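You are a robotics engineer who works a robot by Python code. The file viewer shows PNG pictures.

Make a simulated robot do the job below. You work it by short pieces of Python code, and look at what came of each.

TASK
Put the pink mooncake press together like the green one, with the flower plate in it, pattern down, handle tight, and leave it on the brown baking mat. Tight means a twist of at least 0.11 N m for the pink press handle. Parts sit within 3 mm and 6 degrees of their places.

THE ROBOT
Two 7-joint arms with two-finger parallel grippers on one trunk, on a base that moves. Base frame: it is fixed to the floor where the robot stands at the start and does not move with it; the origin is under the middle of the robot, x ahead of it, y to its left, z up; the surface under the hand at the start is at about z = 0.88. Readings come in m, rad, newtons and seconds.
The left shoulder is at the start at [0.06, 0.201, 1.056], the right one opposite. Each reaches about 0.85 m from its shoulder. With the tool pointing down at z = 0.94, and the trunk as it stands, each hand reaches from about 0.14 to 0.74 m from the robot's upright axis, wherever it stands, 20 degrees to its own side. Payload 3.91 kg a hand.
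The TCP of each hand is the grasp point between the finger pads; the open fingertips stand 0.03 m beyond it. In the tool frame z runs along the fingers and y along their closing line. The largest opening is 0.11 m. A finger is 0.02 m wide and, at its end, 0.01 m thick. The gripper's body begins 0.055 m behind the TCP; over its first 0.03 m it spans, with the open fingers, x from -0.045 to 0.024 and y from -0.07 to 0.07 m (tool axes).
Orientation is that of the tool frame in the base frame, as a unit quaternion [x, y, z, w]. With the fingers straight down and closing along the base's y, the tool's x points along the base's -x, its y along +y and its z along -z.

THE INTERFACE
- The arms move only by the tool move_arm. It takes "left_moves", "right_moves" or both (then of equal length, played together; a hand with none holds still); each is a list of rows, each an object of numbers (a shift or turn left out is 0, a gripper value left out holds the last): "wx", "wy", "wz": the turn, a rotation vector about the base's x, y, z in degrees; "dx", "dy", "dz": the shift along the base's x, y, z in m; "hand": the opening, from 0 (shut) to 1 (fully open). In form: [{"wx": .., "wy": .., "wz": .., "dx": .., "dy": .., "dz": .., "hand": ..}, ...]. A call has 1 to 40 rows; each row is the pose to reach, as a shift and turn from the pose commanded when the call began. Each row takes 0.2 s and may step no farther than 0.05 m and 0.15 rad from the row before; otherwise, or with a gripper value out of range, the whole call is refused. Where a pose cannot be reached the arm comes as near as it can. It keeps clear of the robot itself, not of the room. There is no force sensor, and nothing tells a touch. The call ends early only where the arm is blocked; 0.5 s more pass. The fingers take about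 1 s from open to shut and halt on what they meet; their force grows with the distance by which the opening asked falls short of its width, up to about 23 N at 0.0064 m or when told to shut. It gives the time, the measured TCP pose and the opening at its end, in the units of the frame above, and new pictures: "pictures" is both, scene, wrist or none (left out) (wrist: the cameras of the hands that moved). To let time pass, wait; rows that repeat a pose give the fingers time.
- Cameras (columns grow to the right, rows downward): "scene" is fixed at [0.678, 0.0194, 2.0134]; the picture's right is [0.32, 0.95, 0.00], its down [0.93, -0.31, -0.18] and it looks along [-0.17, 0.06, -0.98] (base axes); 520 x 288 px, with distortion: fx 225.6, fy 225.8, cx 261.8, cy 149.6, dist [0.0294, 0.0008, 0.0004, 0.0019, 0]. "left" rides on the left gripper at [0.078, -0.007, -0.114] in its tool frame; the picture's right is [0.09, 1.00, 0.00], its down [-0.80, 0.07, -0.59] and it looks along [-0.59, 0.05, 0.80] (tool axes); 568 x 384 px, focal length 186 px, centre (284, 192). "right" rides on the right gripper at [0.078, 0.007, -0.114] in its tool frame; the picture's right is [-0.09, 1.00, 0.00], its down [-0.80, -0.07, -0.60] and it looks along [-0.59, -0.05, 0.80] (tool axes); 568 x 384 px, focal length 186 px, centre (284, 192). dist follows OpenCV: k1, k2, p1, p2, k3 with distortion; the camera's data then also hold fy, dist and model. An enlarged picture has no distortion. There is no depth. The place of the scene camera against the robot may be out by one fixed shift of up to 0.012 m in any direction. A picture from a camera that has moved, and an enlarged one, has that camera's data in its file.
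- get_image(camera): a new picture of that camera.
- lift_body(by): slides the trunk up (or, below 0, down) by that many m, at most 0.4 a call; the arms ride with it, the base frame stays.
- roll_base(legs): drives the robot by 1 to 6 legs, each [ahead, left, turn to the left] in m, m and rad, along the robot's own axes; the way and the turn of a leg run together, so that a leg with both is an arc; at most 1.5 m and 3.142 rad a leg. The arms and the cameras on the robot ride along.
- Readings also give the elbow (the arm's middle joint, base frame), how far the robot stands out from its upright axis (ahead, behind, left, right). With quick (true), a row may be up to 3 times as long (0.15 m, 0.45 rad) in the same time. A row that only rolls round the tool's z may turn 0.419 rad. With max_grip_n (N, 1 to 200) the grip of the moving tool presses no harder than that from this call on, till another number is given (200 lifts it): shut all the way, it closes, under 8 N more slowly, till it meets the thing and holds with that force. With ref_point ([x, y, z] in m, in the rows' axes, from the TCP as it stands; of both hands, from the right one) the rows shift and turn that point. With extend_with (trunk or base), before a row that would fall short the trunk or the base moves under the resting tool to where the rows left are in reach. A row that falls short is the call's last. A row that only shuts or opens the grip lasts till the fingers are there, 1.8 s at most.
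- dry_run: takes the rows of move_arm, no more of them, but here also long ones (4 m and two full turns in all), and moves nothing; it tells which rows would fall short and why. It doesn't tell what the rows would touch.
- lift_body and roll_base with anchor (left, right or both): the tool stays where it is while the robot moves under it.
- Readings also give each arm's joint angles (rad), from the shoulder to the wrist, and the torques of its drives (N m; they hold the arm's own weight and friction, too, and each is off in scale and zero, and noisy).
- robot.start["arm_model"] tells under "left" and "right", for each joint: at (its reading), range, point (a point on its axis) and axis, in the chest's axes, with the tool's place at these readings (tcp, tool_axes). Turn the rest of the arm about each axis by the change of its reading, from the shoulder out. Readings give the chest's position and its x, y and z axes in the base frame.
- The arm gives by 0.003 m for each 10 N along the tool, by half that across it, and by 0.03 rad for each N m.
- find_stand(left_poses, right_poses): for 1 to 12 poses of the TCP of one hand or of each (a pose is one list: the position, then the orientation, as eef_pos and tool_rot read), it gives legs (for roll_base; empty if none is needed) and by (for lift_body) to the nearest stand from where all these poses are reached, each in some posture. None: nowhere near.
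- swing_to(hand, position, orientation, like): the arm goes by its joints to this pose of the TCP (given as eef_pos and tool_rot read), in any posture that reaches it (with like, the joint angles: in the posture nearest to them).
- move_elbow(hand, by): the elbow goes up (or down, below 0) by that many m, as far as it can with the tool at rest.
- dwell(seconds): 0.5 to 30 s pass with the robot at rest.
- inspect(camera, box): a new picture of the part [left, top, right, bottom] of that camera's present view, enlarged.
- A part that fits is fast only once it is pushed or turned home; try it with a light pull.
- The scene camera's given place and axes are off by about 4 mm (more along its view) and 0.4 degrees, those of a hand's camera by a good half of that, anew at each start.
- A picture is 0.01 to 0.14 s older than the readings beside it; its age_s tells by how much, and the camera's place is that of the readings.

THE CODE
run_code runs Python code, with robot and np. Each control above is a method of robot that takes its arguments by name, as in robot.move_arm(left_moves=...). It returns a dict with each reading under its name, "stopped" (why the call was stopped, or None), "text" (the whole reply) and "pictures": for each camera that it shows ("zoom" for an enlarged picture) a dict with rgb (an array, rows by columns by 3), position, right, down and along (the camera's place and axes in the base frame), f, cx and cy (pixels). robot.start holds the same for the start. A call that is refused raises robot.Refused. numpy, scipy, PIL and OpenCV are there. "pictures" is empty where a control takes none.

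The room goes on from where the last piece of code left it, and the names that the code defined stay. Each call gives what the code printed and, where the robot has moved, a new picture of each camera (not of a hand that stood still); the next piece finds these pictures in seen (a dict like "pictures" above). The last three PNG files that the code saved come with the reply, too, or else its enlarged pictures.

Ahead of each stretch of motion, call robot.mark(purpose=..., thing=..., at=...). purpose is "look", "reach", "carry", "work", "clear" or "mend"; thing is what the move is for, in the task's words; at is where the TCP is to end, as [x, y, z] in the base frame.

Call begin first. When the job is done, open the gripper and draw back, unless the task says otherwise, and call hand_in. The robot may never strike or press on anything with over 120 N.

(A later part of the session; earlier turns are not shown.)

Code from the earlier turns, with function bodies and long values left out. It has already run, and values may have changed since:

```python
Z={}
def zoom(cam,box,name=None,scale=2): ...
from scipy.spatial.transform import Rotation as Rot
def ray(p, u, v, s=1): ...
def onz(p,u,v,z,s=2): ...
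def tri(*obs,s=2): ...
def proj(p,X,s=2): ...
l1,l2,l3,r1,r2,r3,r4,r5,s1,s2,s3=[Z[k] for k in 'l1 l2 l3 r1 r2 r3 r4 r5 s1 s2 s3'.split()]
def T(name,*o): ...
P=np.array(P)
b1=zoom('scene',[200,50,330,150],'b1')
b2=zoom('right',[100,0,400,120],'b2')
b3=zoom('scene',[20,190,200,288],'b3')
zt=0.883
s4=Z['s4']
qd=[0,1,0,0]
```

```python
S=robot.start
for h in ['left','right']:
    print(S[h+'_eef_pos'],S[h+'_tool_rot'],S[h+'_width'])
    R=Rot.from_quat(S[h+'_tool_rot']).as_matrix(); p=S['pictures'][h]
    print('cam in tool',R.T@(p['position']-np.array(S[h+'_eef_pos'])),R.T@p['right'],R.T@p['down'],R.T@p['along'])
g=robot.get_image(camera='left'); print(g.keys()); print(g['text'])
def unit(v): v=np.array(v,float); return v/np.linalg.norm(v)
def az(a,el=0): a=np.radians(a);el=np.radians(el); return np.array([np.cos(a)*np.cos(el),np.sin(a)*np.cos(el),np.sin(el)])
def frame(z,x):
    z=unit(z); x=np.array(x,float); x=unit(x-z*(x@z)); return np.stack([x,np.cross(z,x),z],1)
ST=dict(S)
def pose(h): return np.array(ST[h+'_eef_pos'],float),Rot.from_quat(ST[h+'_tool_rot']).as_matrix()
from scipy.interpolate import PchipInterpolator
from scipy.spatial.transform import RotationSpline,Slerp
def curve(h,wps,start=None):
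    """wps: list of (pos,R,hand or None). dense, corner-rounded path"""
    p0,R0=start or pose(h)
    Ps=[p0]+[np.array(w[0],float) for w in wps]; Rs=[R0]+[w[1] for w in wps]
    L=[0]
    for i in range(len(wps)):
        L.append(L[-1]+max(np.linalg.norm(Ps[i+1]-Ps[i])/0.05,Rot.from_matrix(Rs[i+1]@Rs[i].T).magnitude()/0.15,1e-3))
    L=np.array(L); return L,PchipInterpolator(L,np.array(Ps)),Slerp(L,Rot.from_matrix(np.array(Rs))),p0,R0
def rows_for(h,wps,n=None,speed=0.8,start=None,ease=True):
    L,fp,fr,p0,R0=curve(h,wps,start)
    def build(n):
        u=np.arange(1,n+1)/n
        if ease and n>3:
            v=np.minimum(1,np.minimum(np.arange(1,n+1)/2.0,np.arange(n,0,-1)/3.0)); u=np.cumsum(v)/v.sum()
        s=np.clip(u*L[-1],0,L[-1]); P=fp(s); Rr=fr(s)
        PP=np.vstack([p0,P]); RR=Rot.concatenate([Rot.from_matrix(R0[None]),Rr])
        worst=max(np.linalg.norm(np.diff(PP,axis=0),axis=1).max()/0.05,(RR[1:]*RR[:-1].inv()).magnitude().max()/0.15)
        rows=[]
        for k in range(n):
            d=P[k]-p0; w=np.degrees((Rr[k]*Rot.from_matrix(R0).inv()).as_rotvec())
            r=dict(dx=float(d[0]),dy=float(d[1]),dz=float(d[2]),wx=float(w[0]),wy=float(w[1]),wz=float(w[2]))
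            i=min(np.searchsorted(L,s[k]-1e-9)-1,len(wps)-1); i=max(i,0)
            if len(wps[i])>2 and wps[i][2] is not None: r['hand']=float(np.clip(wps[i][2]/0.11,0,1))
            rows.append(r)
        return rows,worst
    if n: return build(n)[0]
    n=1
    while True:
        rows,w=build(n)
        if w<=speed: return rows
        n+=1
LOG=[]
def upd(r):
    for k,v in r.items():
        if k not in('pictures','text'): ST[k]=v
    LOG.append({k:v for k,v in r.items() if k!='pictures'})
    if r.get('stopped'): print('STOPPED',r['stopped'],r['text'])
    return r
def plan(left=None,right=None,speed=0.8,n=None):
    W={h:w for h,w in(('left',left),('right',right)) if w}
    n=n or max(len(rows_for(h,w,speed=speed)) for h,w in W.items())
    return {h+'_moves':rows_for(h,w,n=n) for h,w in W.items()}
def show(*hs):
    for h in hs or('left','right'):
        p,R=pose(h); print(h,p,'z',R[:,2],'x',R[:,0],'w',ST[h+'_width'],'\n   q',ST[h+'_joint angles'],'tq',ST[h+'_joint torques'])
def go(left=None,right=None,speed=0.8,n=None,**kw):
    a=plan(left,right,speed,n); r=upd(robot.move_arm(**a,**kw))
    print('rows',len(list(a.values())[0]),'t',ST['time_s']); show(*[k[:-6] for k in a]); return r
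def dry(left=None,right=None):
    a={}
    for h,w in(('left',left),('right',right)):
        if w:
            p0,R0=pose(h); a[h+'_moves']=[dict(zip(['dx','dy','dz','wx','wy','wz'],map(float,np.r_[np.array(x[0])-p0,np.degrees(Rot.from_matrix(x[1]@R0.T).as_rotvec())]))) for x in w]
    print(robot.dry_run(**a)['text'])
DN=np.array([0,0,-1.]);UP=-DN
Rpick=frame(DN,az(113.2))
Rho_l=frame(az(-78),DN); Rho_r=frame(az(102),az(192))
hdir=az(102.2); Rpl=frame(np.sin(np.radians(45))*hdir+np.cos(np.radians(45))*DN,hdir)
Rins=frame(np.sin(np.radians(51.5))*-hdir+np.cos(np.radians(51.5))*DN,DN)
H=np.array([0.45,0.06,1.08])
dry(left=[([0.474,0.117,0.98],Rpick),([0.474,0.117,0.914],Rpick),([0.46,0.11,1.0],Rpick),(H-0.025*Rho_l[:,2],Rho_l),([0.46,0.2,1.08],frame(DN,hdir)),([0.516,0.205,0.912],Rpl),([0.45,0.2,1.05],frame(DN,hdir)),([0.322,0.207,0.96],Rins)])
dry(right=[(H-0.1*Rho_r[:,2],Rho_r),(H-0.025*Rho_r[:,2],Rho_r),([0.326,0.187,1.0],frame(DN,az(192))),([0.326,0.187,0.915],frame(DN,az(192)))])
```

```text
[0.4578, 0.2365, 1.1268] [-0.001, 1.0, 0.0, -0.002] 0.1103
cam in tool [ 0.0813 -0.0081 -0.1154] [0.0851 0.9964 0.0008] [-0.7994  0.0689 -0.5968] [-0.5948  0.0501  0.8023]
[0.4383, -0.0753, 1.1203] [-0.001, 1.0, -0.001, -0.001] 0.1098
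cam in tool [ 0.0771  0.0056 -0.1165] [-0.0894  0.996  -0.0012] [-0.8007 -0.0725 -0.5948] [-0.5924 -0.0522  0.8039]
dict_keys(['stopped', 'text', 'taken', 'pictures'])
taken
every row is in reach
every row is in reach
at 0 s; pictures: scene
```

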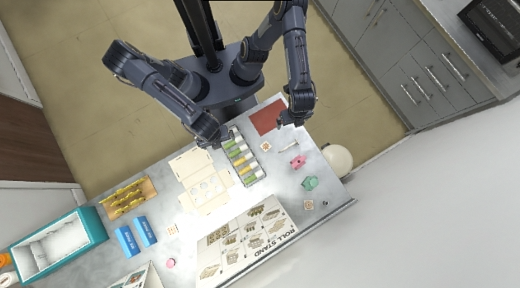

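```python
robot.mark(purpose='reach',thing='flower plate',at=[0.474,0.117,0.914])
r=go(left=[([0.472,0.14,1.02],frame(DN,az(125)),0.068),([0.473,0.117,0.955],Rpick,0.068)],pictures='wrist')
def camtool(h,p):
    P,R=pose(h); return R.T@(p['position']-P),R.T@p['right'],R.T@p['down'],R.T@p['along']
print(camtool('left',r['pictures']['left']))
def zoomat(cam,X,name,half=0.05,scale=2,mag=None):
    p=robot.get_image(camera=cam)['pictures'][cam]
    uv=proj(p,X,1); H_,W_=p['rgb'].shape[:2]
    d=(np.array(X)-p['position'])@p['along']
    hh=max(half*p['f']/d,H_/12) if not mag else H_/2/mag
    hw=hh*W_/H_
    u=np.clip(uv[0],hw,W_-hw); v=np.clip(uv[1],hh,H_-hh)
    z=zoom(cam,[int(round(u-hw)),int(round(v-hh)),int(round(u+hw)),int(round(v+hh))],name,scale)
    z['st']={k:v for k,v in ST.items()}; z['cam']=cam
    return z
a1=zoomat('left',[0.474,0.117,0.892],'a1',half=0.055)
```

```text
rows 12 t 3.2
left [0.472  0.1164 0.9569] z [ 0.0011 -0.0055 -1.    ] x [-0.3907  0.9205 -0.0055] w 0.0682 
   q [-0.126, 0.614, 0.208, 1.695, -0.536, 1.019, -0.539] tq [-4.92, -13.77, 2.77, -4.47, 0.04, 0.06, 0.0]
(array([ 0.0767, -0.0101, -0.113 ]), array([ 0.0898,  0.996 , -0.0001]), array([-0.803 ,  0.0723, -0.5915]), array([-0.5892,  0.0532,  0.8062]))
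at 3 s; pictures: scene, left, a1.png
```

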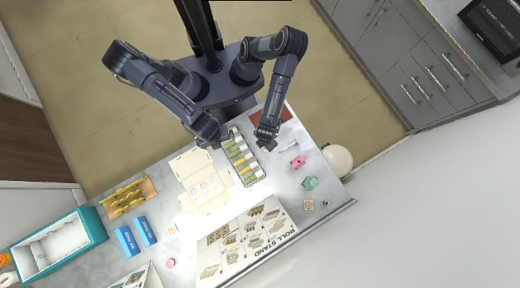

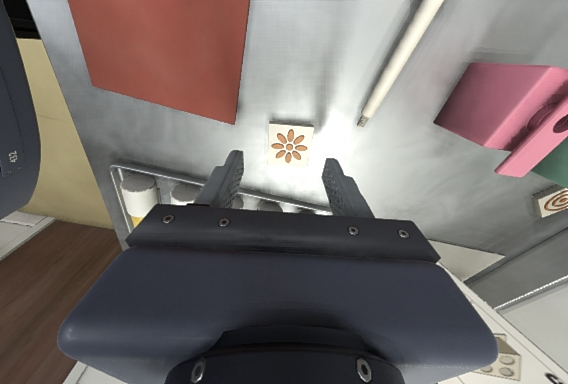

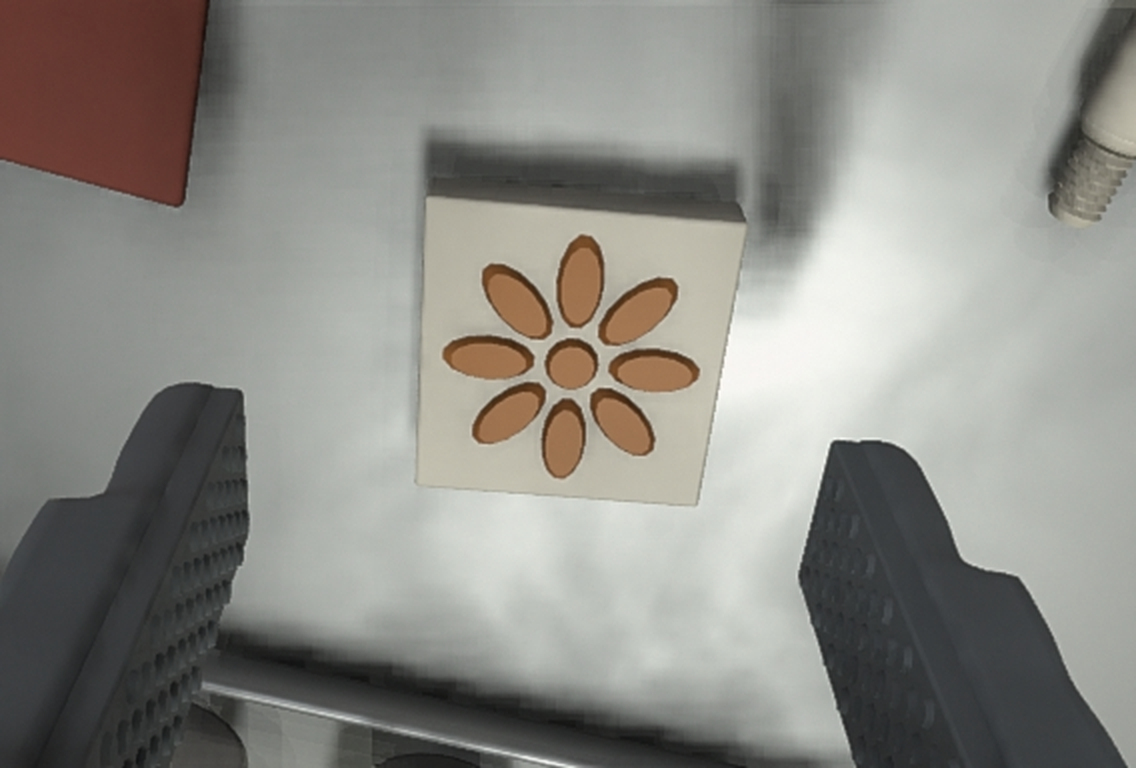

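```python
def camR(p): 
    M=np.stack([p['right'],p['down'],p['along']],1); return Rot.from_matrix(M).as_matrix()
def nomRc(h):
    s=1 if h=='left' else -1
    a=np.radians(5.0*s); t=np.radians(36.4)
    M=np.array([[0,1,0],[-np.cos(t),0,-np.sin(t)],[-np.sin(t),0,np.cos(t)]]).T
    return Rot.from_euler('z',-a).as_matrix()@M
print(nomRc('left').T,nomRc('right').T)
CT={'left':np.array([0.078,-0.007,-0.114]),'right':np.array([0.078,0.007,-0.114])}
def tcp_from_cam(h,p):
    R=camR(p)@nomRc(h).T; return p['position']-R@CT[h],R
for p in [S['pictures']['left'],a1]:
    P_,R_=tcp_from_cam('left',p); print(P_,R_[:,2],R_[:,0])
print('cmd delta',np.array([0.473,0.117,0.955])-np.array(S['left_eef_pos']))
def fk(h,st):
    m=S['arm_model'][h]; q=np.array(st[h+'_joint angles'])-np.array(m['at'])
    T_=np.eye(4)
    for i in range(7):
        R=Rot.from_rotvec(unit(m['axis'][i])*q[i]).as_matrix(); pt=np.array(m['point'][i]); M=np.eye(4); M[:3,:3]=R; M[:3,3]=pt-R@pt; T_=T_@M
    C=np.array(st['chest axes']).T
    p=T_[:3,:3]@np.array(m['tcp'])+T_[:3,3]; R=T_[:3,:3]@np.array(m['tool_axes']).T
    return C@p+np.array(st['chest position']),C@R
for st in [S,ST]:
    P_,R_=fk('left',st); print('fk',P_,R_[:,2],R_[:,0],st['chest position'],st['right_eef_pos'])
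print(robot.get_image(camera='right')['pictures']['right']['position'])
from scipy.optimize import least_squares
for n,(u,v),(lu,lv) in [('B',(427,196),(661,159)),('C',(746,222),(866,594)),('D',(697,506),(504,722)),('A',(416,484),(277,310))]:
    print(n,tri((a1,u,v),(l3,lu,lv)),onz(a1,u,v,0.8917))
# finger tip inner corners in tool frame
P_,R_=tcp_from_cam('left',a1)
for uv,sg in [((242,390),-1),((833,441),1)]:
    o,d=ray(a1,*uv,2); o=R_.T@(o-P_); d=R_.T@d
    print('tip at y',o+d*(sg*0.0341-o[1])/d[1],' at z',o+d*(0.03-o[2])/d[2])
```

```text
[[ 0.0872  0.9962  0.    ]
 [-0.8018  0.0702 -0.5934]
 [-0.5912  0.0517  0.8049]] [[-0.0872  0.9962  0.    ]
 [-0.8018 -0.0702 -0.5934]
 [-0.5912 -0.0517  0.8049]]
[0.455  0.2351 1.1285] [ 0.0004 -0.0005 -1.    ] [-1.      0.     -0.0004]
[0.4697 0.1143 0.9557] [ 0.0001 -0.0035 -1.    ] [-0.3932  0.9195 -0.0032]
cmd delta [ 0.0152 -0.1195 -0.1718]
fk [0.4549 0.2343 1.1283] [ 0.0008  0.0007 -1.    ] [-1.     -0.0006 -0.0008] [0.002, -0.0013, 1.056] [0.4383, -0.0753, 1.1203]
fk [0.4699 0.1136 0.9568] [ 0.0032 -0.0037 -1.    ] [-0.3926  0.9197 -0.0046] [0.0023, -0.0016, 1.056] [0.4382, -0.0758, 1.1207]
[ 0.3614 -0.0701  1.2374]
B (array([0.4454, 0.127 , 0.8811]), array([0.0009, 0.0009])) [0.4446 0.1311 0.8917]
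C (array([0.4688, 0.1579, 0.9416]), array([0.0005, 0.0005])) [0.4836 0.1481 0.8917]
D (array([0.511 , 0.0967, 0.8637]), array([0.0006, 0.0006])) [0.5009 0.1087 0.8917]
A (array([0.4646, 0.0825, 0.8741]), array([0.0004, 0.0004])) [0.4614 0.0919 0.8917]
tip at y [ 0.0143 -0.0341  0.0241]  at z [ 0.0115 -0.0353  0.03  ]
tip at y [0.0124 0.0341 0.0273]  at z [0.0111 0.0349 0.03  ]
at 3 s; pictures: none, as the robot has not moved
```

```python
from scipy.ndimage import map_coordinates,gaussian_filter,gaussian_filter1d
def edgepts(p,a,b,w=4,n=25,trim=0.12,s=2,pol=0):
    """subpixel edge points (in scale-s pixel coords) between a and b"""
    img=p['rgb'].astype(float)
    a=(np.array(a,float)+.5)/s-.5; b=(np.array(b,float)+.5)/s-.5
    t=unit(b-a); nn=np.array([-t[1],t[0]]); out=[]
    offs=np.arange(-w/s-2,w/s+2.01,0.1)
    for f in np.linspace(trim,1-trim,n):
        c=a+(b-a)*f
        pts=c[None,None]+offs[:,None,None]*nn+np.arange(-2,2.1,1)[None,:,None]*t
        prof=np.stack([map_coordinates(img[...,k],[pts[...,1],pts[...,0]],order=1,mode='nearest').mean(1) for k in range(3)],1)
        g=gaussian_filter1d(prof,6,axis=0,order=1)
        g=np.linalg.norm(g,axis=1) if pol==0 else pol*g.sum(1)
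        g[:20]=-1e9;g[-20:]=-1e9
        out.append(c+nn*offs[np.argmax(g)])
    return (np.array(out)+.5)*s-.5
def fitline(P):
    for it in range(3):
        c=P.mean(0); u=np.linalg.svd(P-c)[2]; d=(P-c)@u[1]
        P=P[np.abs(d)<=max(2*d.std(),0.3)]
    c=P.mean(0); u=np.linalg.svd(P-c)[2]
    return c,u[0],((P-c)@u[1]).std()
def inter(L1,L2):
    t=np.linalg.solve(np.stack([L1[1],-L2[1]],1),L2[0]-L1[0]); return L1[0]+t[0]*L1[1]
def quad(p,cs,w=4):
    L=[fitline(edgepts(p,cs[i],cs[(i+1)%4],w)) for i in range(4)]
    print('  line rms',np.round([l[2] for l in L],2))
    return np.array([inter(L[i-1],L[i]) for i in range(4)])
def sq(c,yaw,side): # corners A,B,C,D
    e1=az(yaw);e2=az(yaw+90); return np.array([np.array(c)+side/2*(i*e1+j*e2) for i,j in[(-1,-1),(-1,1),(1,1),(1,-1)]])
Q={'l3':quad(l3,[(277,310),(661,159),(866,594),(504,722)]),'a1':quad(a1,[(416,484),(427,196),(746,222),(697,506)]),
   'r3':quad(r3,[(308,339),(704,147),(755,492),(381,662)]),'s2':quad(s2,[(205,194),(280,123),(350,199),(274,268)],3)}
for k,q in Q.items():
    X=np.array([onz(Z[k],*c,0.89) for c in q]); s_=[np.linalg.norm(X[i]-X[(i+1)%4]) for i in range(4)]
    print(k,q.round(1).tolist(),X.mean(0),np.round(np.array(s_)*1000,2),np.mean(s_),'per m height',np.mean(s_)/(Z[k]['position'][2]-0.89),np.degrees(np.arctan2(*(X[2]+X[3]-X[0]-X[1])[1::-1])))
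```

```text
line rms [0.13 0.12 0.14 0.07]
  line rms [0.43 0.18 0.11 0.28]
  line rms [0.1  0.13 0.1  0.18]
  line rms [0.14 0.11 0.05 0.07]
l3 [[272.2, 309.6], [659.0, 158.3], [866.2, 594.5], [502.4, 725.3]] [0.4726 0.1169 0.89  ] [43.87 43.86 43.83 43.91] 0.04386679206807482 per m height 0.12444480019312008 23.305301669199398
a1 [[417.3, 486.3], [426.1, 195.7], [748.6, 223.7], [697.4, 506.9]] [0.4732 0.1192 0.89  ] [43.53 43.45 43.42 43.2 ] 0.04340133889647163 per m height 0.2417901888382822 23.38178318313351
r3 [[304.7, 339.8], [704.3, 144.8], [755.9, 492.8], [380.2, 663.2]] [0.4761 0.1183 0.89  ] [43.82 43.84 43.82 43.86] 0.0438352355244139 per m height 0.1263627429357564 23.52849097070869
s2 [[202.9, 191.3], [280.0, 123.0], [350.5, 198.2], [273.2, 267.5]] [0.4676 0.1109 0.89  ] [44.01 43.97 44.14 44.05] 0.044040703226704225 per m height 0.03920304720197992 23.64745952686762
at 3 s; pictures: none, as the robot has not moved
```

```python
def cpose(h):
    return tcp_from_cam(h,robot.get_image(camera=h)['pictures'][h])
def pose(h): return cpose(h)
def show(*hs):
    for h in hs or('left','right'):
        p,R=pose(h); f,Rf=fk(h,ST)
        print(h,p,'z',R[:,2],'x',R[:,0],'w',ST[h+'_width'],'\n   read-cam',(np.array(ST[h+'_eef_pos'])-p)*1000,'fk-cam',(f-p)*1000,'\n   q',ST[h+'_joint angles'],'tq',ST[h+'_joint torques'])
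Rpick=frame(DN,az(113.4))
r=go(left=[([0.4740,0.1173,0.93],Rpick,0.06),([0.4742,0.1172,0.9112],Rpick,0.06)],n=4)
a2=zoomat('left',[0.474,0.117,0.888],'a2',half=0.04)
```

```text
rows 4 t 4.3
left [0.474  0.1165 0.9212] z [ 0.0162  0.0003 -0.9999] x [-0.3946  0.9188 -0.0061] w 0.0595 
   read-cam [ 0.0358  1.1707 -0.5989] fk-cam [-0.8728  0.0924  0.8578] 
   q [-0.119, 0.681, 0.173, 1.716, -0.583, 0.92, -0.513] tq [-1.64, -5.07, -0.91, -1.53, -0.18, -0.31, -0.01]
at 4 s; pictures: scene, left, a2.png
```

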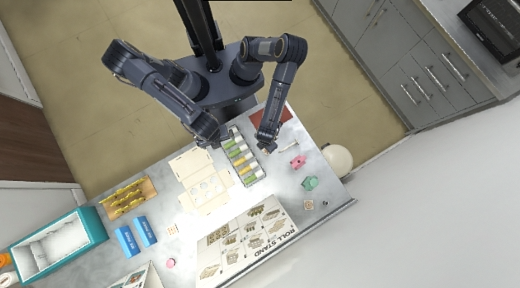

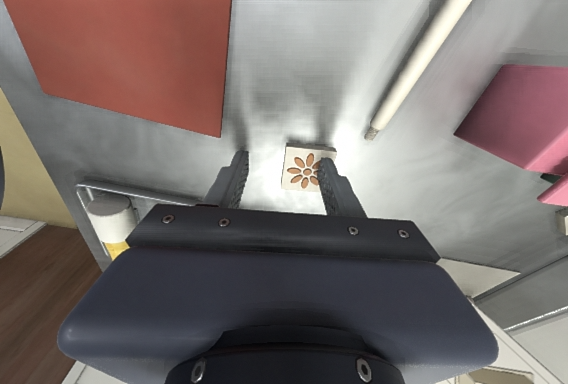

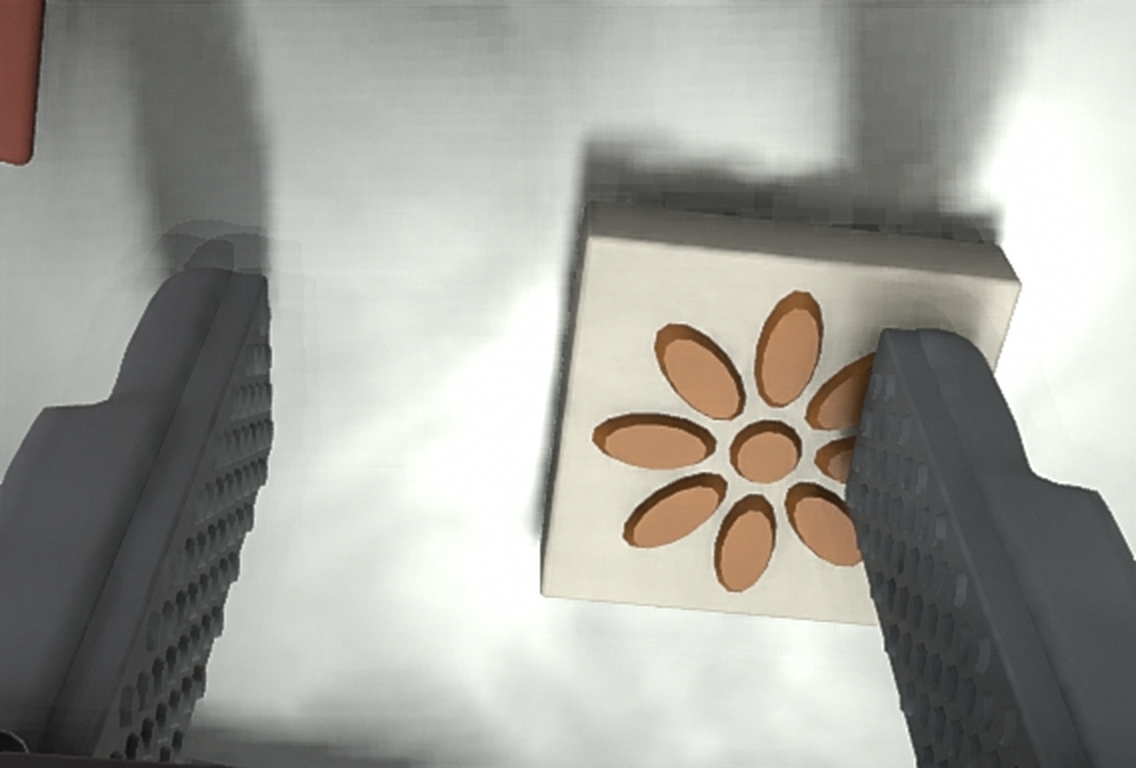

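```python
print(LOG[-1]['text'])
print(rows_for('left',[([0.4740,0.1173,0.93],Rpick,0.06),([0.4742,0.1172,0.9112],Rpick,0.06)],n=4,start=tcp_from_cam('left',a1)))
for uv in [(588,233),(1020,283),(541,594)]: print(onz(a2,*uv,0.888))
print(sq([0.4738,0.1183,0.888],23.4,0.044))
zoom('right',[365,95,425,145],'t1')
zoom('scene',[256,130,316,178],'t2')
```

```text
time_s: 4.3
left_eef_pos: [0.474, 0.1177, 0.9206]
left_tool_rot: [0.55, 0.835, 0.005, 0.005]
left_width: 0.0595
left_joint angles: [-0.119, 0.681, 0.173, 1.716, -0.583, 0.92, -0.513]
left_joint torques: [-1.64, -5.07, -0.91, -1.53, -0.18, -0.31, -0.01]
left_elbow: [0.2694, 0.2662, 1.3131]
right_eef_pos: [0.4371, -0.0757, 1.1225]
right_tool_rot: [-0.001, 1.0, -0.001, -0.001]
right_width: 0.1098
right_joint angles: [-0.541, 0.414, -0.045, 1.475, -0.291, 1.431, 0.565]
right_joint torques: [-3.81, -10.23, 3.0, -6.31, 0.15, 0.12, 0.09]
right_elbow: [0.1737, -0.2415, 1.3708]
left joints allow a turn about the tool's z of: [2.793, -4.712]
trunk travel left (down, up): [-0.5, 0.09]
robot x, y, heading: [-0.0003, -0.0001, 0.001]
stands out: [0.535, 0.287, 0.336, 0.314]
chest position: [0.0001, -0.001, 1.057]
chest axes: [[1.0, 0.0, -0.0003], [0.0, 1.0, 0.0003], [0.0003, -0.0003, 1.0]]
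[{'dx': 0.0021062194999826866, 'dy': 0.0015123716817013327, 'dz': -0.008768952785824236, 'wx': 0.06812731794870124, 'wy': 0.002894933378996551, 'wz': 0.08493777902508369, 'hand': 0.5454545454545454}, {'dx': 0.004294402690244892, 'dy': 0.0029603656768473485, 'dz': -0.026512416262138405, 'wx': 0.1985272922523887, 'wy': 0.008436018065704598, 'wz': 0.24751403383410067, 'hand': 0.5454545454545454}, {'dx': 0.004456510028977678, 'dy': 0.00292887402744893, 'dz': -0.038501118918257804, 'wx': 0.1985272922523887, 'wy': 0.008436018065704598, 'wz': 0.24751403383410067, 'hand': 0.5454545454545454}, {'dx': 0.004479848286083332, 'dy': 0.002860372669434924, 'dz': -0.044544854886062635, 'wx': 0.1985272922523887, 'wy': 0.008436018065704598, 'wz': 0.24751403383410067, 'hand': 0.5454545454545454}]
[0.4678 0.1326 0.888 ]
[0.5088 0.1483 0.888 ]
[0.484  0.0918 0.888 ]
[[0.4623 0.0894 0.888 ]
 [0.4449 0.1298 0.888 ]
 [0.4853 0.1472 0.888 ]
 [0.5027 0.1068 0.888 ]]
at 4 s; pictures: t1.png, t2.png
```

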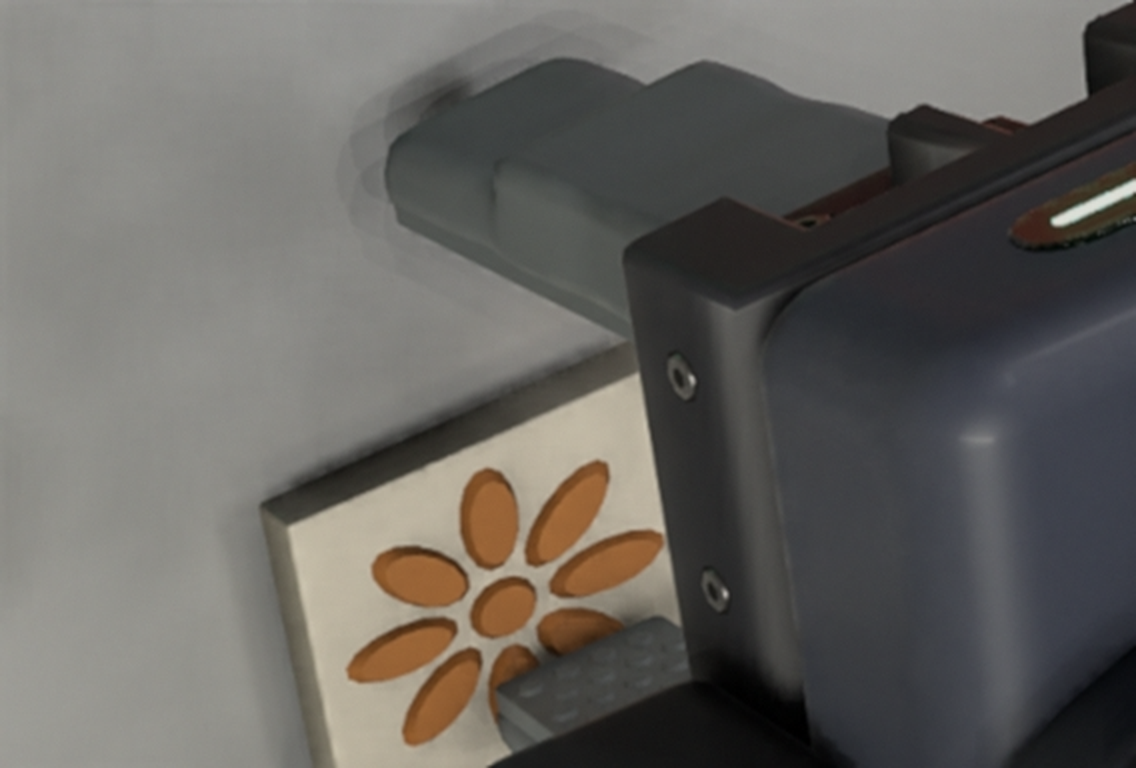

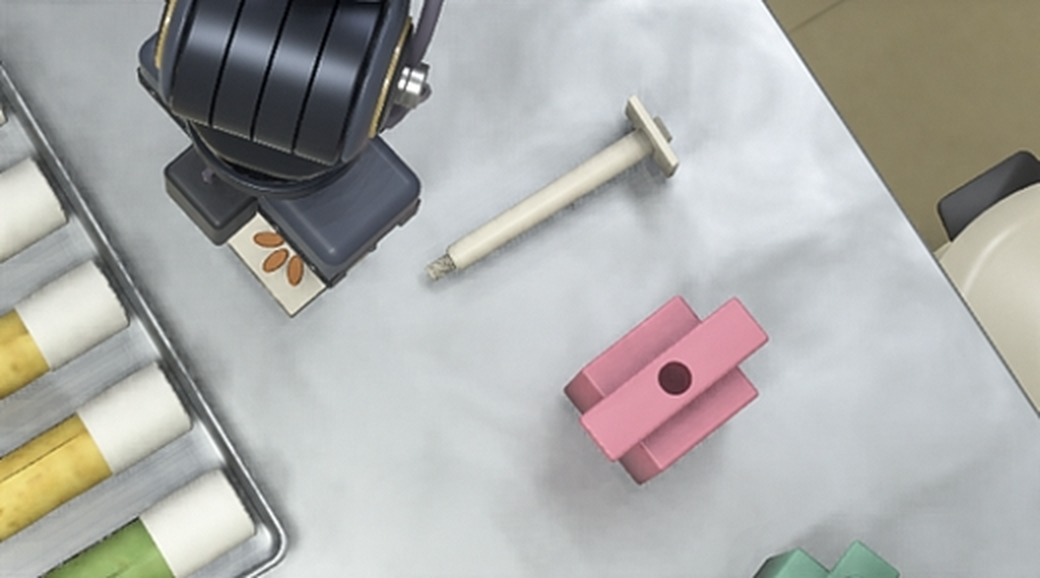

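```python
robot.mark(purpose='mend',thing='flower plate',at=[0.4964,0.120,0.935])
cmd=(np.array([0.4742,0.1172,0.9112]),Rpick)
Rp2=frame(DN,az(111.3))
rows=rows_for('left',[([0.4742,0.1172,0.932],Rpick,None),([0.480,0.118,0.937],Rpick,0.076),([0.4964,0.120,0.935],Rp2,0.076)],n=7,start=cmd)
r=upd(robot.move_arm(left_moves=rows)); show('left')
a3=zoomat('left',[0.496,0.12,0.888],'a3',half=0.045)
```

```text
left [0.4968 0.1215 0.9367] z [-0.0012 -0.0025 -1.    ] x [-0.3618  0.9322 -0.0019] w 0.0763 
   read-cam [ 0.7947 -0.035  -2.5309] fk-cam [-0.5517  0.2677  0.7552] 
   q [-0.099, 0.698, 0.195, 1.609, -0.555, 1.012, -0.606] tq [-4.95, -14.07, 3.2, -4.72, 0.01, 0.15, -0.05]
at 6 s; pictures: scene, left, a3.png
```

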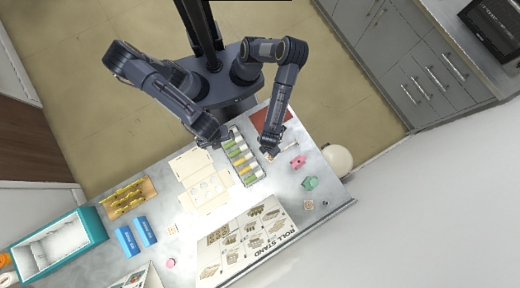

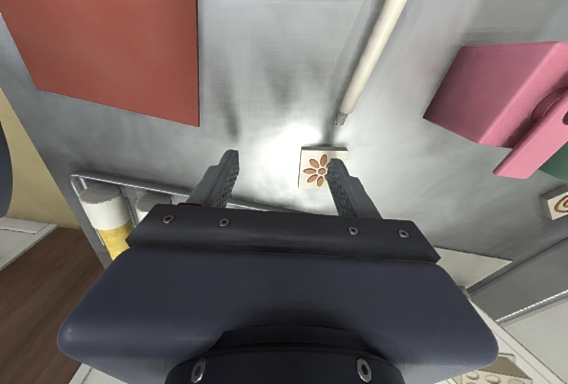

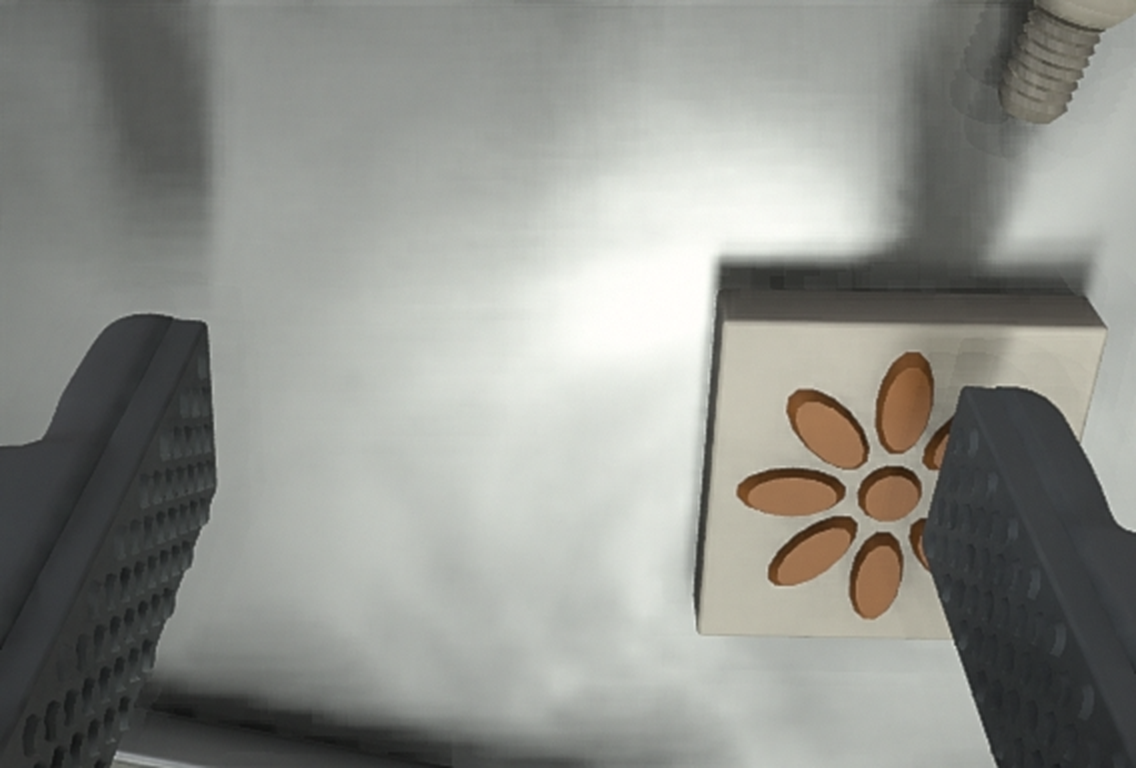

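```python
print(LOG[-1]['text'])
print(rows)
C_=np.array([onz(a3,*uv,0.888) for uv in [(699,633),(723,320),(1106,327)]]); print(C_,np.linalg.norm(np.diff(C_,axis=0),axis=1),(C_[0]+C_[2])/2,np.degrees(np.arctan2(*(C_[2]-C_[1])[1::-1])))
print('tip',onz(a3,1032,108,0.884),onz(a1,1075,212,0.884),onz(l1,94,465,0.884))
zoomat('right',[0.52,0.125,0.888],'t1',half=0.07)
zoom('scene',[256,130,316,178],'t2')
zoomat('left',[0.52,0.125,0.888],'a3b',half=0.06);
```

```text
time_s: 6.0
left_eef_pos: [0.4976, 0.1215, 0.9342]
left_tool_rot: [0.564, 0.826, 0.0, 0.0]
left_width: 0.0763
left_joint angles: [-0.099, 0.698, 0.195, 1.609, -0.555, 1.012, -0.606]
left_joint torques: [-4.95, -14.07, 3.2, -4.72, 0.01, 0.15, -0.05]
left_elbow: [0.2758, 0.2693, 1.3068]
right_eef_pos: [0.4395, -0.0752, 1.1217]
right_tool_rot: [-0.001, 1.0, -0.001, -0.001]
right_width: 0.1098
right_joint angles: [-0.543, 0.412, -0.044, 1.477, -0.291, 1.433, 0.567]
right_joint torques: [-4.35, -10.82, 3.17, -5.93, 0.1, 0.19, 0.14]
right_elbow: [0.1737, -0.2415, 1.3708]
left joints allow a turn about the tool's z of: [2.618, -4.712]
trunk travel left (down, up): [-0.5, 0.09]
robot x, y, heading: [-0.0002, -0.0001, 0.001]
stands out: [0.559, 0.287, 0.341, 0.313]
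chest position: [0.002, 0.0002, 1.0568]
chest axes: [[1.0, 0.0, -0.0021], [0.0, 1.0, -0.0002], [0.0021, 0.0002, 1.0]]
[{'dx': 0.0, 'dy': 0.0, 'dz': 0.0049346490435066, 'wx': 0.0, 'wy': 0.0, 'wz': -6.3611093629270335e-15}, {'dx': 0.0, 'dy': 0.0, 'dz': 0.0135419722180109, 'wx': 0.0, 'wy': 0.0, 'wz': -6.3611093629270335e-15}, {'dx': 0.0, 'dy': 0.0, 'dz': 0.02058475956121808, 'wx': 0.0, 'wy': 0.0, 'wz': -6.3611093629270335e-15}, {'dx': 0.005991153564393059, 'dy': 0.0008251059869690824, 'dz': 0.025799994921997582, 'wx': 0.0, 'wy': 0.0, 'wz': -0.028648832818291045, 'hand': 0.6909090909090909}, {'dx': 0.01347916775083513, 'dy': 0.0017702690099094115, 'dz': 0.0255396280549538, 'wx': 0.0, 'wy': 0.0, 'wz': -1.0643244164091499, 'hand': 0.6909090909090909}, {'dx': 0.01914616121647922, 'dy': 0.0024463130270669653, 'dz': 0.024633092899764453, 'wx': 0.0, 'wy': 0.0, 'wz': -1.7547748054697097, 'hand': 0.6909090909090909}, {'dx': 0.022199999999999998, 'dy': 0.002799999999999997, 'dz': 0.023800000000000043, 'wx': 0.0, 'wy': 0.0, 'wz': -2.100000000000002, 'hand': 0.6909090909090909}]
[[0.5268 0.0951 0.888 ]
 [0.5081 0.1348 0.888 ]
 [0.5479 0.1534 0.888 ]] [0.0439 0.0439] [0.5373 0.1243 0.888 ] 25.151846068721905
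tip [0.5271 0.1693 0.884 ] [0.5252 0.1693 0.884 ] [0.5245 0.1655 0.884 ]
at 6 s; pictures: t1.png, t2.png, a3b.png
```

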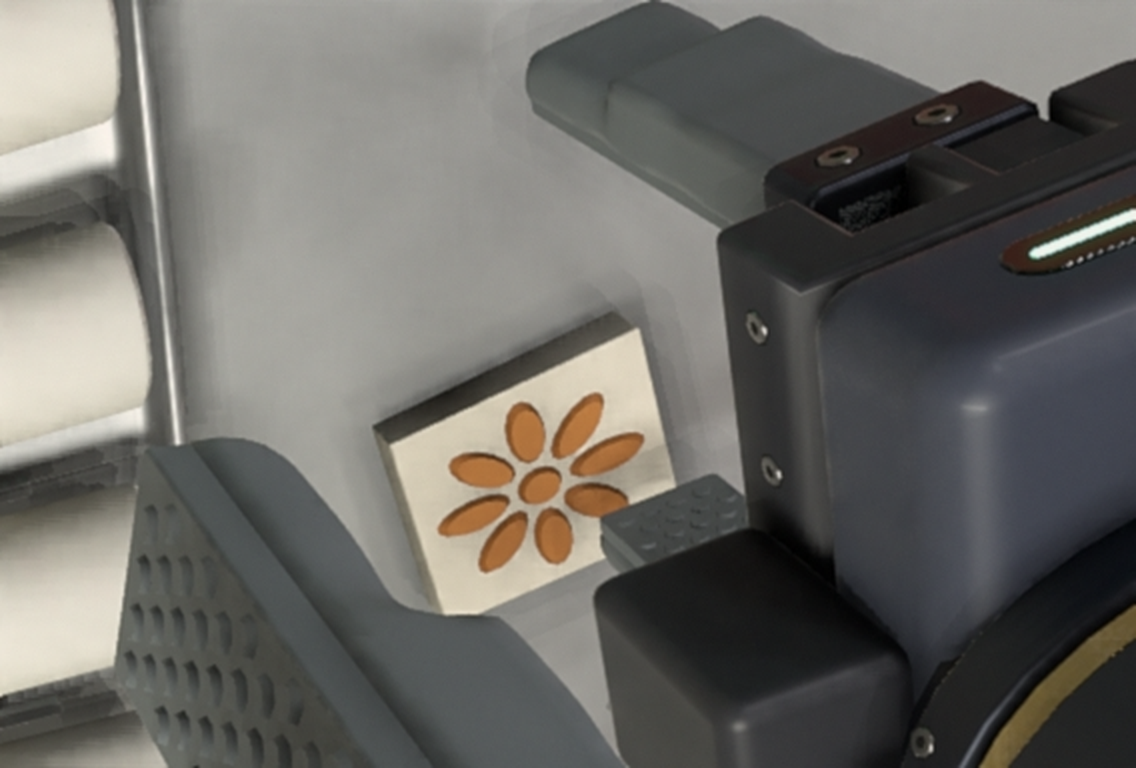

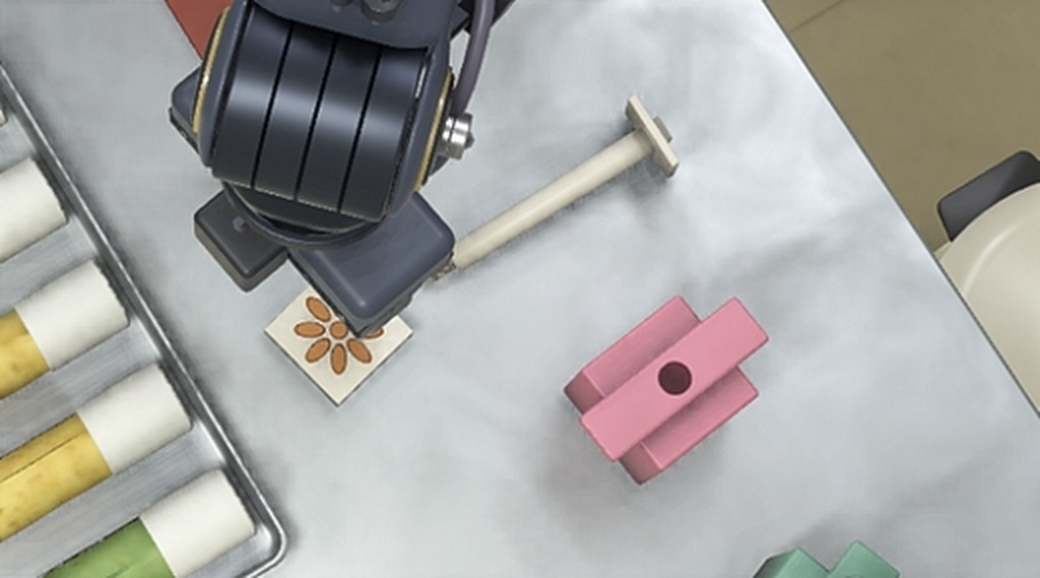

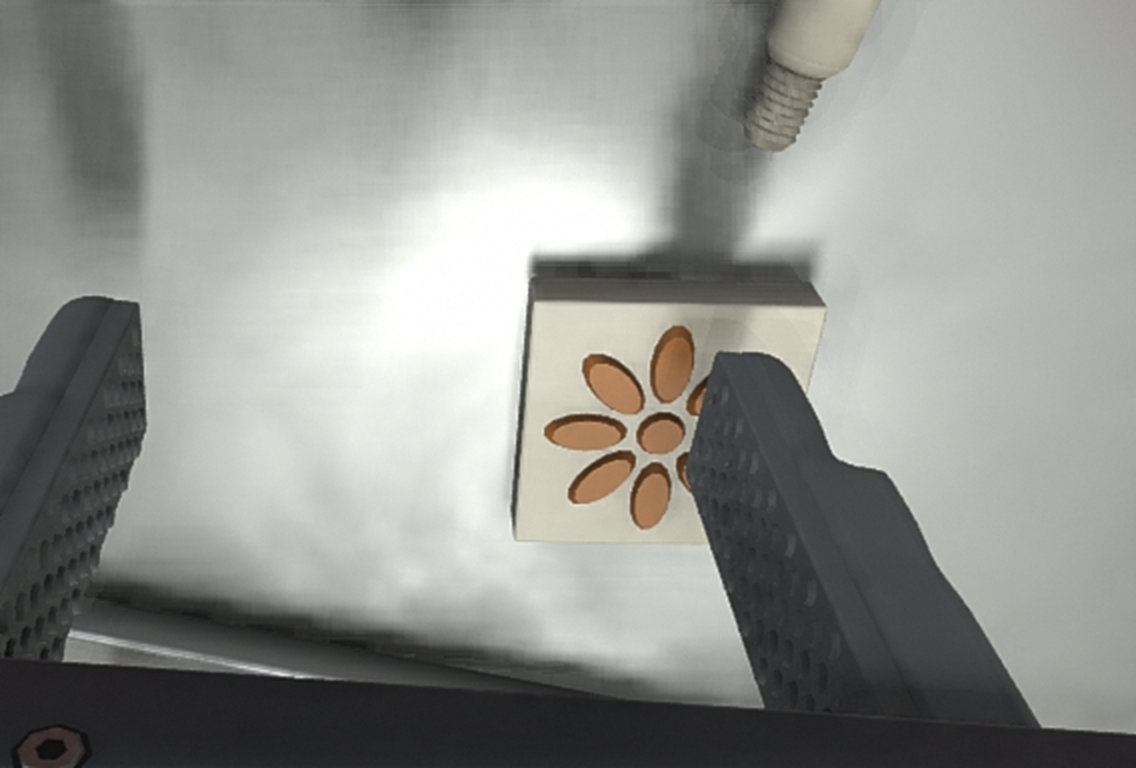

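```python
robot.mark(purpose='reach',thing='flower plate',at=[0.5375,0.1235,0.912])
Rp3=frame(DN,az(115.2))
r=go(left=[([0.5378,0.1231,0.933],Rp3,None)],n=4)
a4=zoomat('left',[0.537,0.124,0.888],'a4',half=0.045)
```

```text
rows 4 t 7.2
left [0.5387 0.1242 0.931 ] z [ 0.0004 -0.003  -1.    ] x [-0.423   0.9061 -0.0029] w 0.0763 
   read-cam [0.0137 0.2609 0.478 ] fk-cam [-1.031   0.5403  2.2518] 
   q [-0.094, 0.792, 0.178, 1.436, -0.541, 1.07, -0.611] tq [-6.24, -16.18, 2.66, -4.55, -0.09, -0.01, 0.02]
at 7 s; pictures: scene, left, a4.png
```

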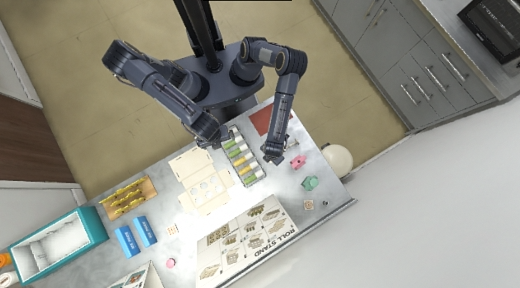

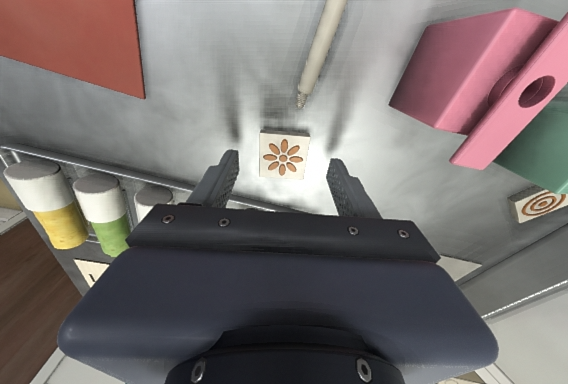

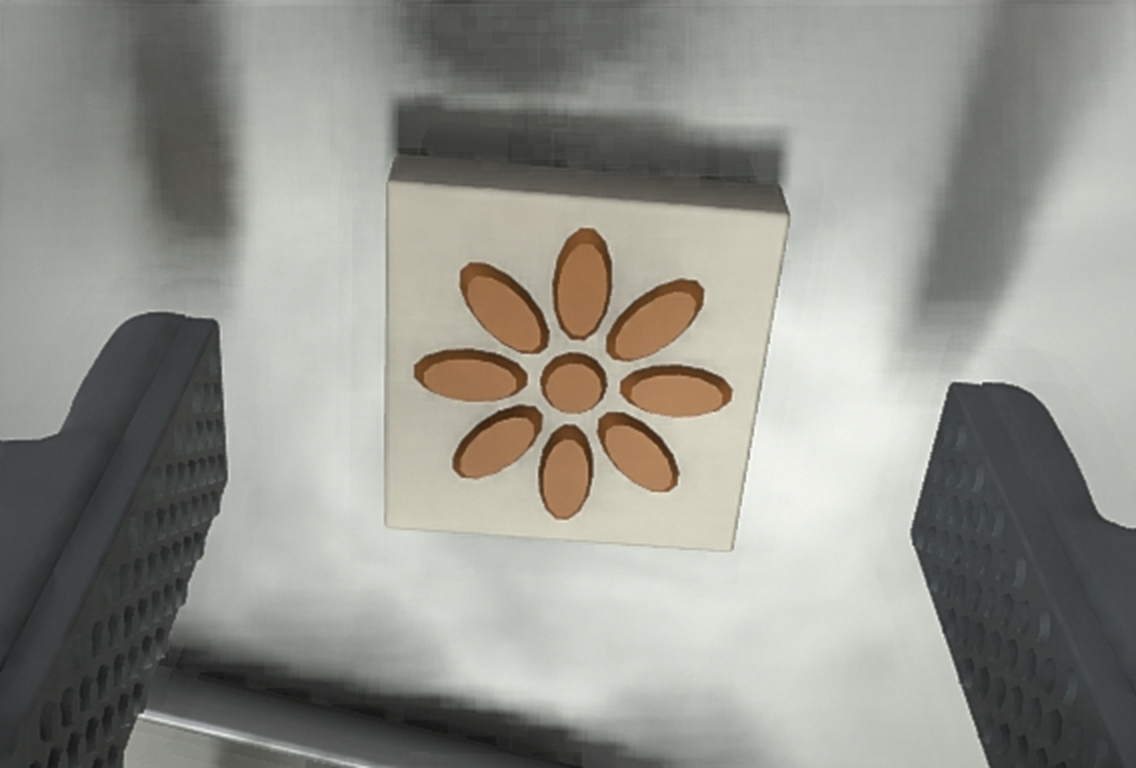

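```python
def intool(p,h=None):
    """copy of picture p with camera pose expressed in the (nominal) tool frame"""
    h=h or p['cam']; M=nomRc(h); q=dict(p); q.update(position=CT[h].copy(),right=M[:,0],down=M[:,1],along=M[:,2]); return q
def pnp(p,uv,X0,R0,model,fixrot=False):
    def f(x):
        R=Rot.from_rotvec(x[3:]*(0 if fixrot else 1)).as_matrix()@R0
        return (proj(p,model@R.T+x[:3])-uv).ravel()
    s=least_squares(f,np.r_[X0,0,0,0]); return s.x[:3],Rot.from_rotvec(s.x[3:]*(0 if fixrot else 1)).as_matrix()@R0,np.abs(s.fun).max()
M44=np.array([[-1,-1,0],[1,-1,0],[1,1,0],[-1,1,0]])*0.022
q=quad(a4,[(385,526),(388,181),(790,215),(733,551)]); print(q)
print(pnp(intool(a4),q,[0,0,0.04],np.eye(3),M44))
print(pnp(intool(a1,'left'),Q['a1'],[0,0,0.06],np.eye(3),M44))
print(pnp(intool(a2),np.array([(541,594),(588,233),(1020,283)]),[0,0,0.04],np.eye(3),M44[:3]))
# thickness
for uv in [(395,154),(780,186)]:
    o,d=ray(intool(a4),*uv,2); print(o+d*(0.0225-o[0])/d[0])
for uv in q[1:3]:
    o,d=ray(intool(a4),*uv,2); print(o+d*(0.0225-o[0])/d[0])
```

```text
line rms [0.26 0.26 0.12 0.58]
[[382.7951 523.6156]
 [385.8016 180.0898]
 [791.3134 213.5797]
 [732.2581 554.1817]]
(array([ 0.0015, -0.0012,  0.043 ]), array([[ 0.9999,  0.0029,  0.0125],
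       [-0.0031,  0.9998,  0.0176],
       [-0.0125, -0.0177,  0.9998]]), np.float64(1.578086555048941))
(array([0.0023, 0.0054, 0.0683]), array([[ 1.    ,  0.0046, -0.0002],
       [-0.0046,  1.    ,  0.0024],
       [ 0.0002, -0.0024,  1.    ]]), np.float64(0.7072027102644256))
(array([-0.0059,  0.0217,  0.0343]), array([[ 0.9995, -0.0292, -0.01  ],
       [ 0.0293,  0.9995,  0.0105],
       [ 0.0097, -0.0108,  0.9999]]), np.float64(1.1368683772161603e-13))
[ 0.0225 -0.0233  0.0542]
[0.0225 0.0211 0.0548]
[ 0.0225 -0.0234  0.0453]
[0.0225 0.0213 0.0458]
at 7 s; pictures: none, as the robot has not moved
```

```python
def rel(h,d=(0,0,0),w=(0,0,0),n=3,hand=None,hold=0,**kw):
    v=np.minimum(1,np.minimum(np.arange(1,n+1)/2.0,np.arange(n,0,-1)/3.0)) if n>3 else np.ones(n)
    u=np.r_[np.cumsum(v)/v.sum(),np.ones(hold)]
    rows=[dict(zip(['dx','dy','dz','wx','wy','wz'],map(float,np.r_[np.array(d)*k,np.array(w)*k]))) for k in u]
    if hand is not None:
        for r_ in rows: r_['hand']=hand/0.11
    return upd(robot.move_arm(**{h+'_moves':rows},**kw))
def grip(h,w,**kw):
    r=upd(robot.move_arm(**{h+'_moves':[{'hand':w/0.11}]},**kw)); print(h,'width',ST[h+'_width'],'t',ST['time_s']); return r
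rel('left',0.0008*az(115)-0.001*az(25)+[0,0,-0.019],n=3); show('left')
a5=zoomat('left',[0.537,0.124,0.888],'a5',half=0.045)
g=a5['rgb'].astype(int); m=(g[...,0]-g[...,2]>45)&(g[...,0]>120); m[:,:120]=0; m[:,450:]=0
v,u=np.nonzero(m); o,d=ray(intool(a5),u.mean(),v.mean(),1); c=o+d*(0.023-o[2])/d[2]; print('flower centre in tool',c)
if abs(c[1])<0.005 and abs(c[0])<0.006:
    grip('left',0); a5=zoomat('left',[0.537,0.124,0.888],'a5',half=0.04); show('left')
```

```text
left [0.5368 0.1243 0.914 ] z [ 0.0022  0.0006 -1.    ] x [-0.423   0.9061 -0.0004] w 0.0763 
   read-cam [ 0.2141  1.249  -1.3458] fk-cam [-1.0466 -0.4614  1.3069] 
   q [-0.089, 0.815, 0.168, 1.459, -0.553, 1.021, -0.599] tq [-6.23, -15.59, 2.62, -4.24, -0.06, -0.03, 0.0]
flower centre in tool [0.0023 0.0007 0.023 ]
left width 0.0434 t 9.5
left [0.5373 0.1241 0.9143] z [-0.001   0.0003 -1.    ] x [-0.4286  0.9035  0.0007] w 0.0434 
   read-cam [-0.2413  1.0439 -2.6435] fk-cam [-1.1148  0.4897  0.9651] 
   q [-0.089, 0.817, 0.166, 1.454, -0.55, 1.026, -0.595] tq [-5.92, -16.26, 2.79, -4.69, -0.01, 0.07, -0.02]
at 10 s; pictures: scene, left, a5.png
```

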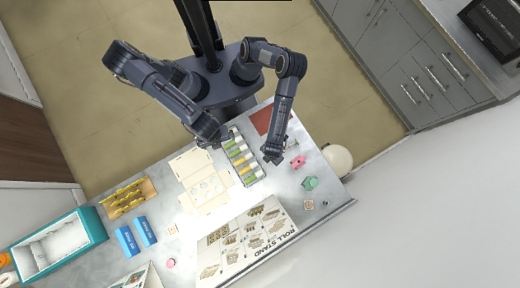

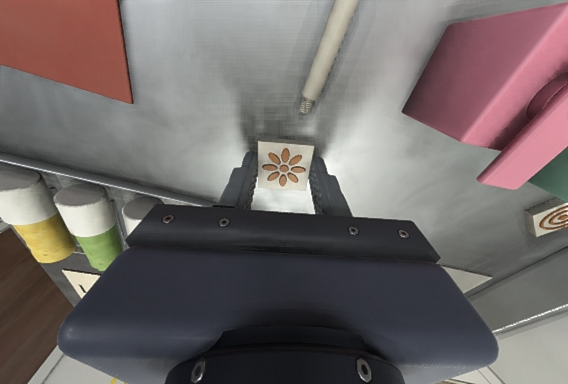

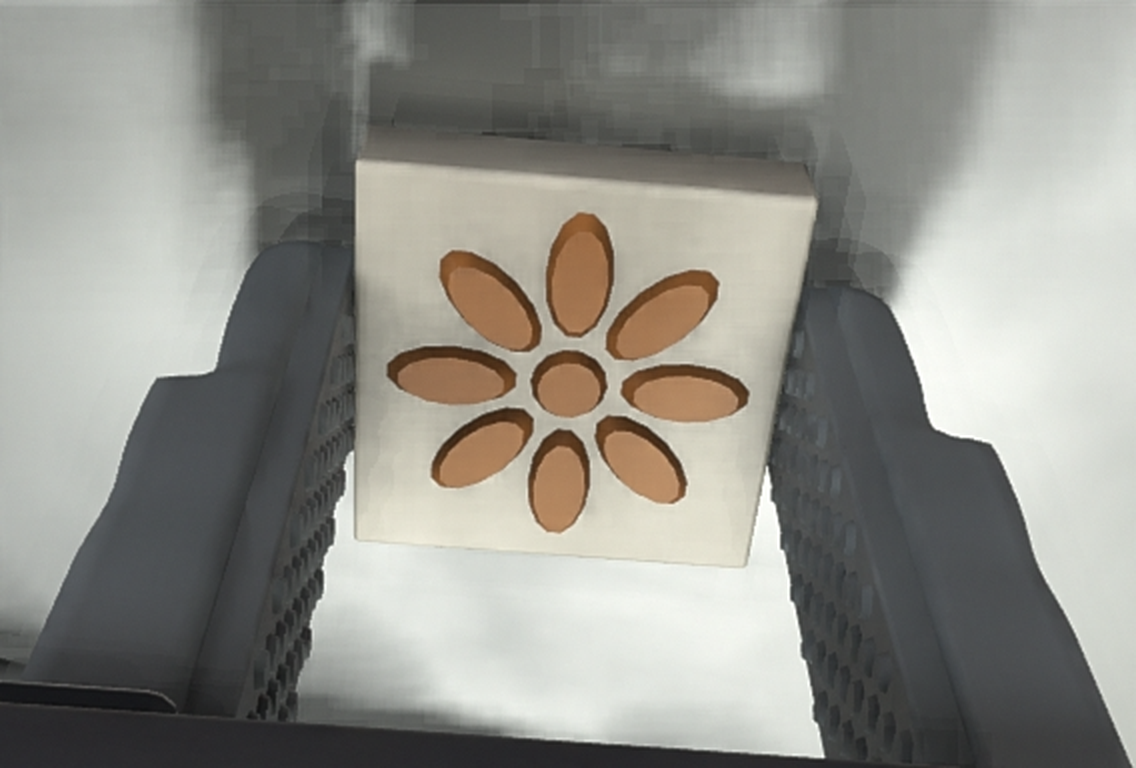

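```python
robot.mark(purpose='carry',thing='flower plate',at=(H-0.028*Rho_l[:,2]).tolist())
r=go(left=[([0.534,0.124,0.955],Rp3,None),([0.50,0.115,1.03],frame(az(-72,-60),az(108)),None),(H-0.028*Rho_l[:,2],Rho_l,None)],
     right=[(H-0.085*Rho_r[:,2],Rho_r,0.064)])
h1=zoomat('right',H,'h1',half=0.04)
h2=zoomat('left',H,'h2',half=0.05)
```

```text
rows 16 t 13.8
left [0.4426 0.0878 1.0793] z [ 0.2125 -0.9772 -0.0039] x [-0.0025  0.0034 -1.    ] w 0.0434 
   read-cam [ 2.0367 -0.6272 -1.2471] fk-cam [-1.0355 -0.92    1.0241] 
   q [1.084, 0.892, 1.215, 2.009, 0.681, 0.658, -2.087] tq [-4.04, -11.94, 5.76, -1.3, 0.57, 0.53, -0.08]
right [ 0.4662 -0.0244  1.0813] z [-0.2009  0.9796 -0.0031] x [-0.9796 -0.2009  0.0032] w 0.0637 
   read-cam [ 1.2159  2.3795 -1.0884] fk-cam [-2.0179  1.8258  1.1021] 
   q [0.258, 0.754, 0.335, 1.628, 0.997, 1.34, -0.654] tq [-5.76, -15.02, 5.68, -3.57, 0.93, 0.85, 0.17]
at 14 s; pictures: scene, right, left, h1.png, h2.png
```

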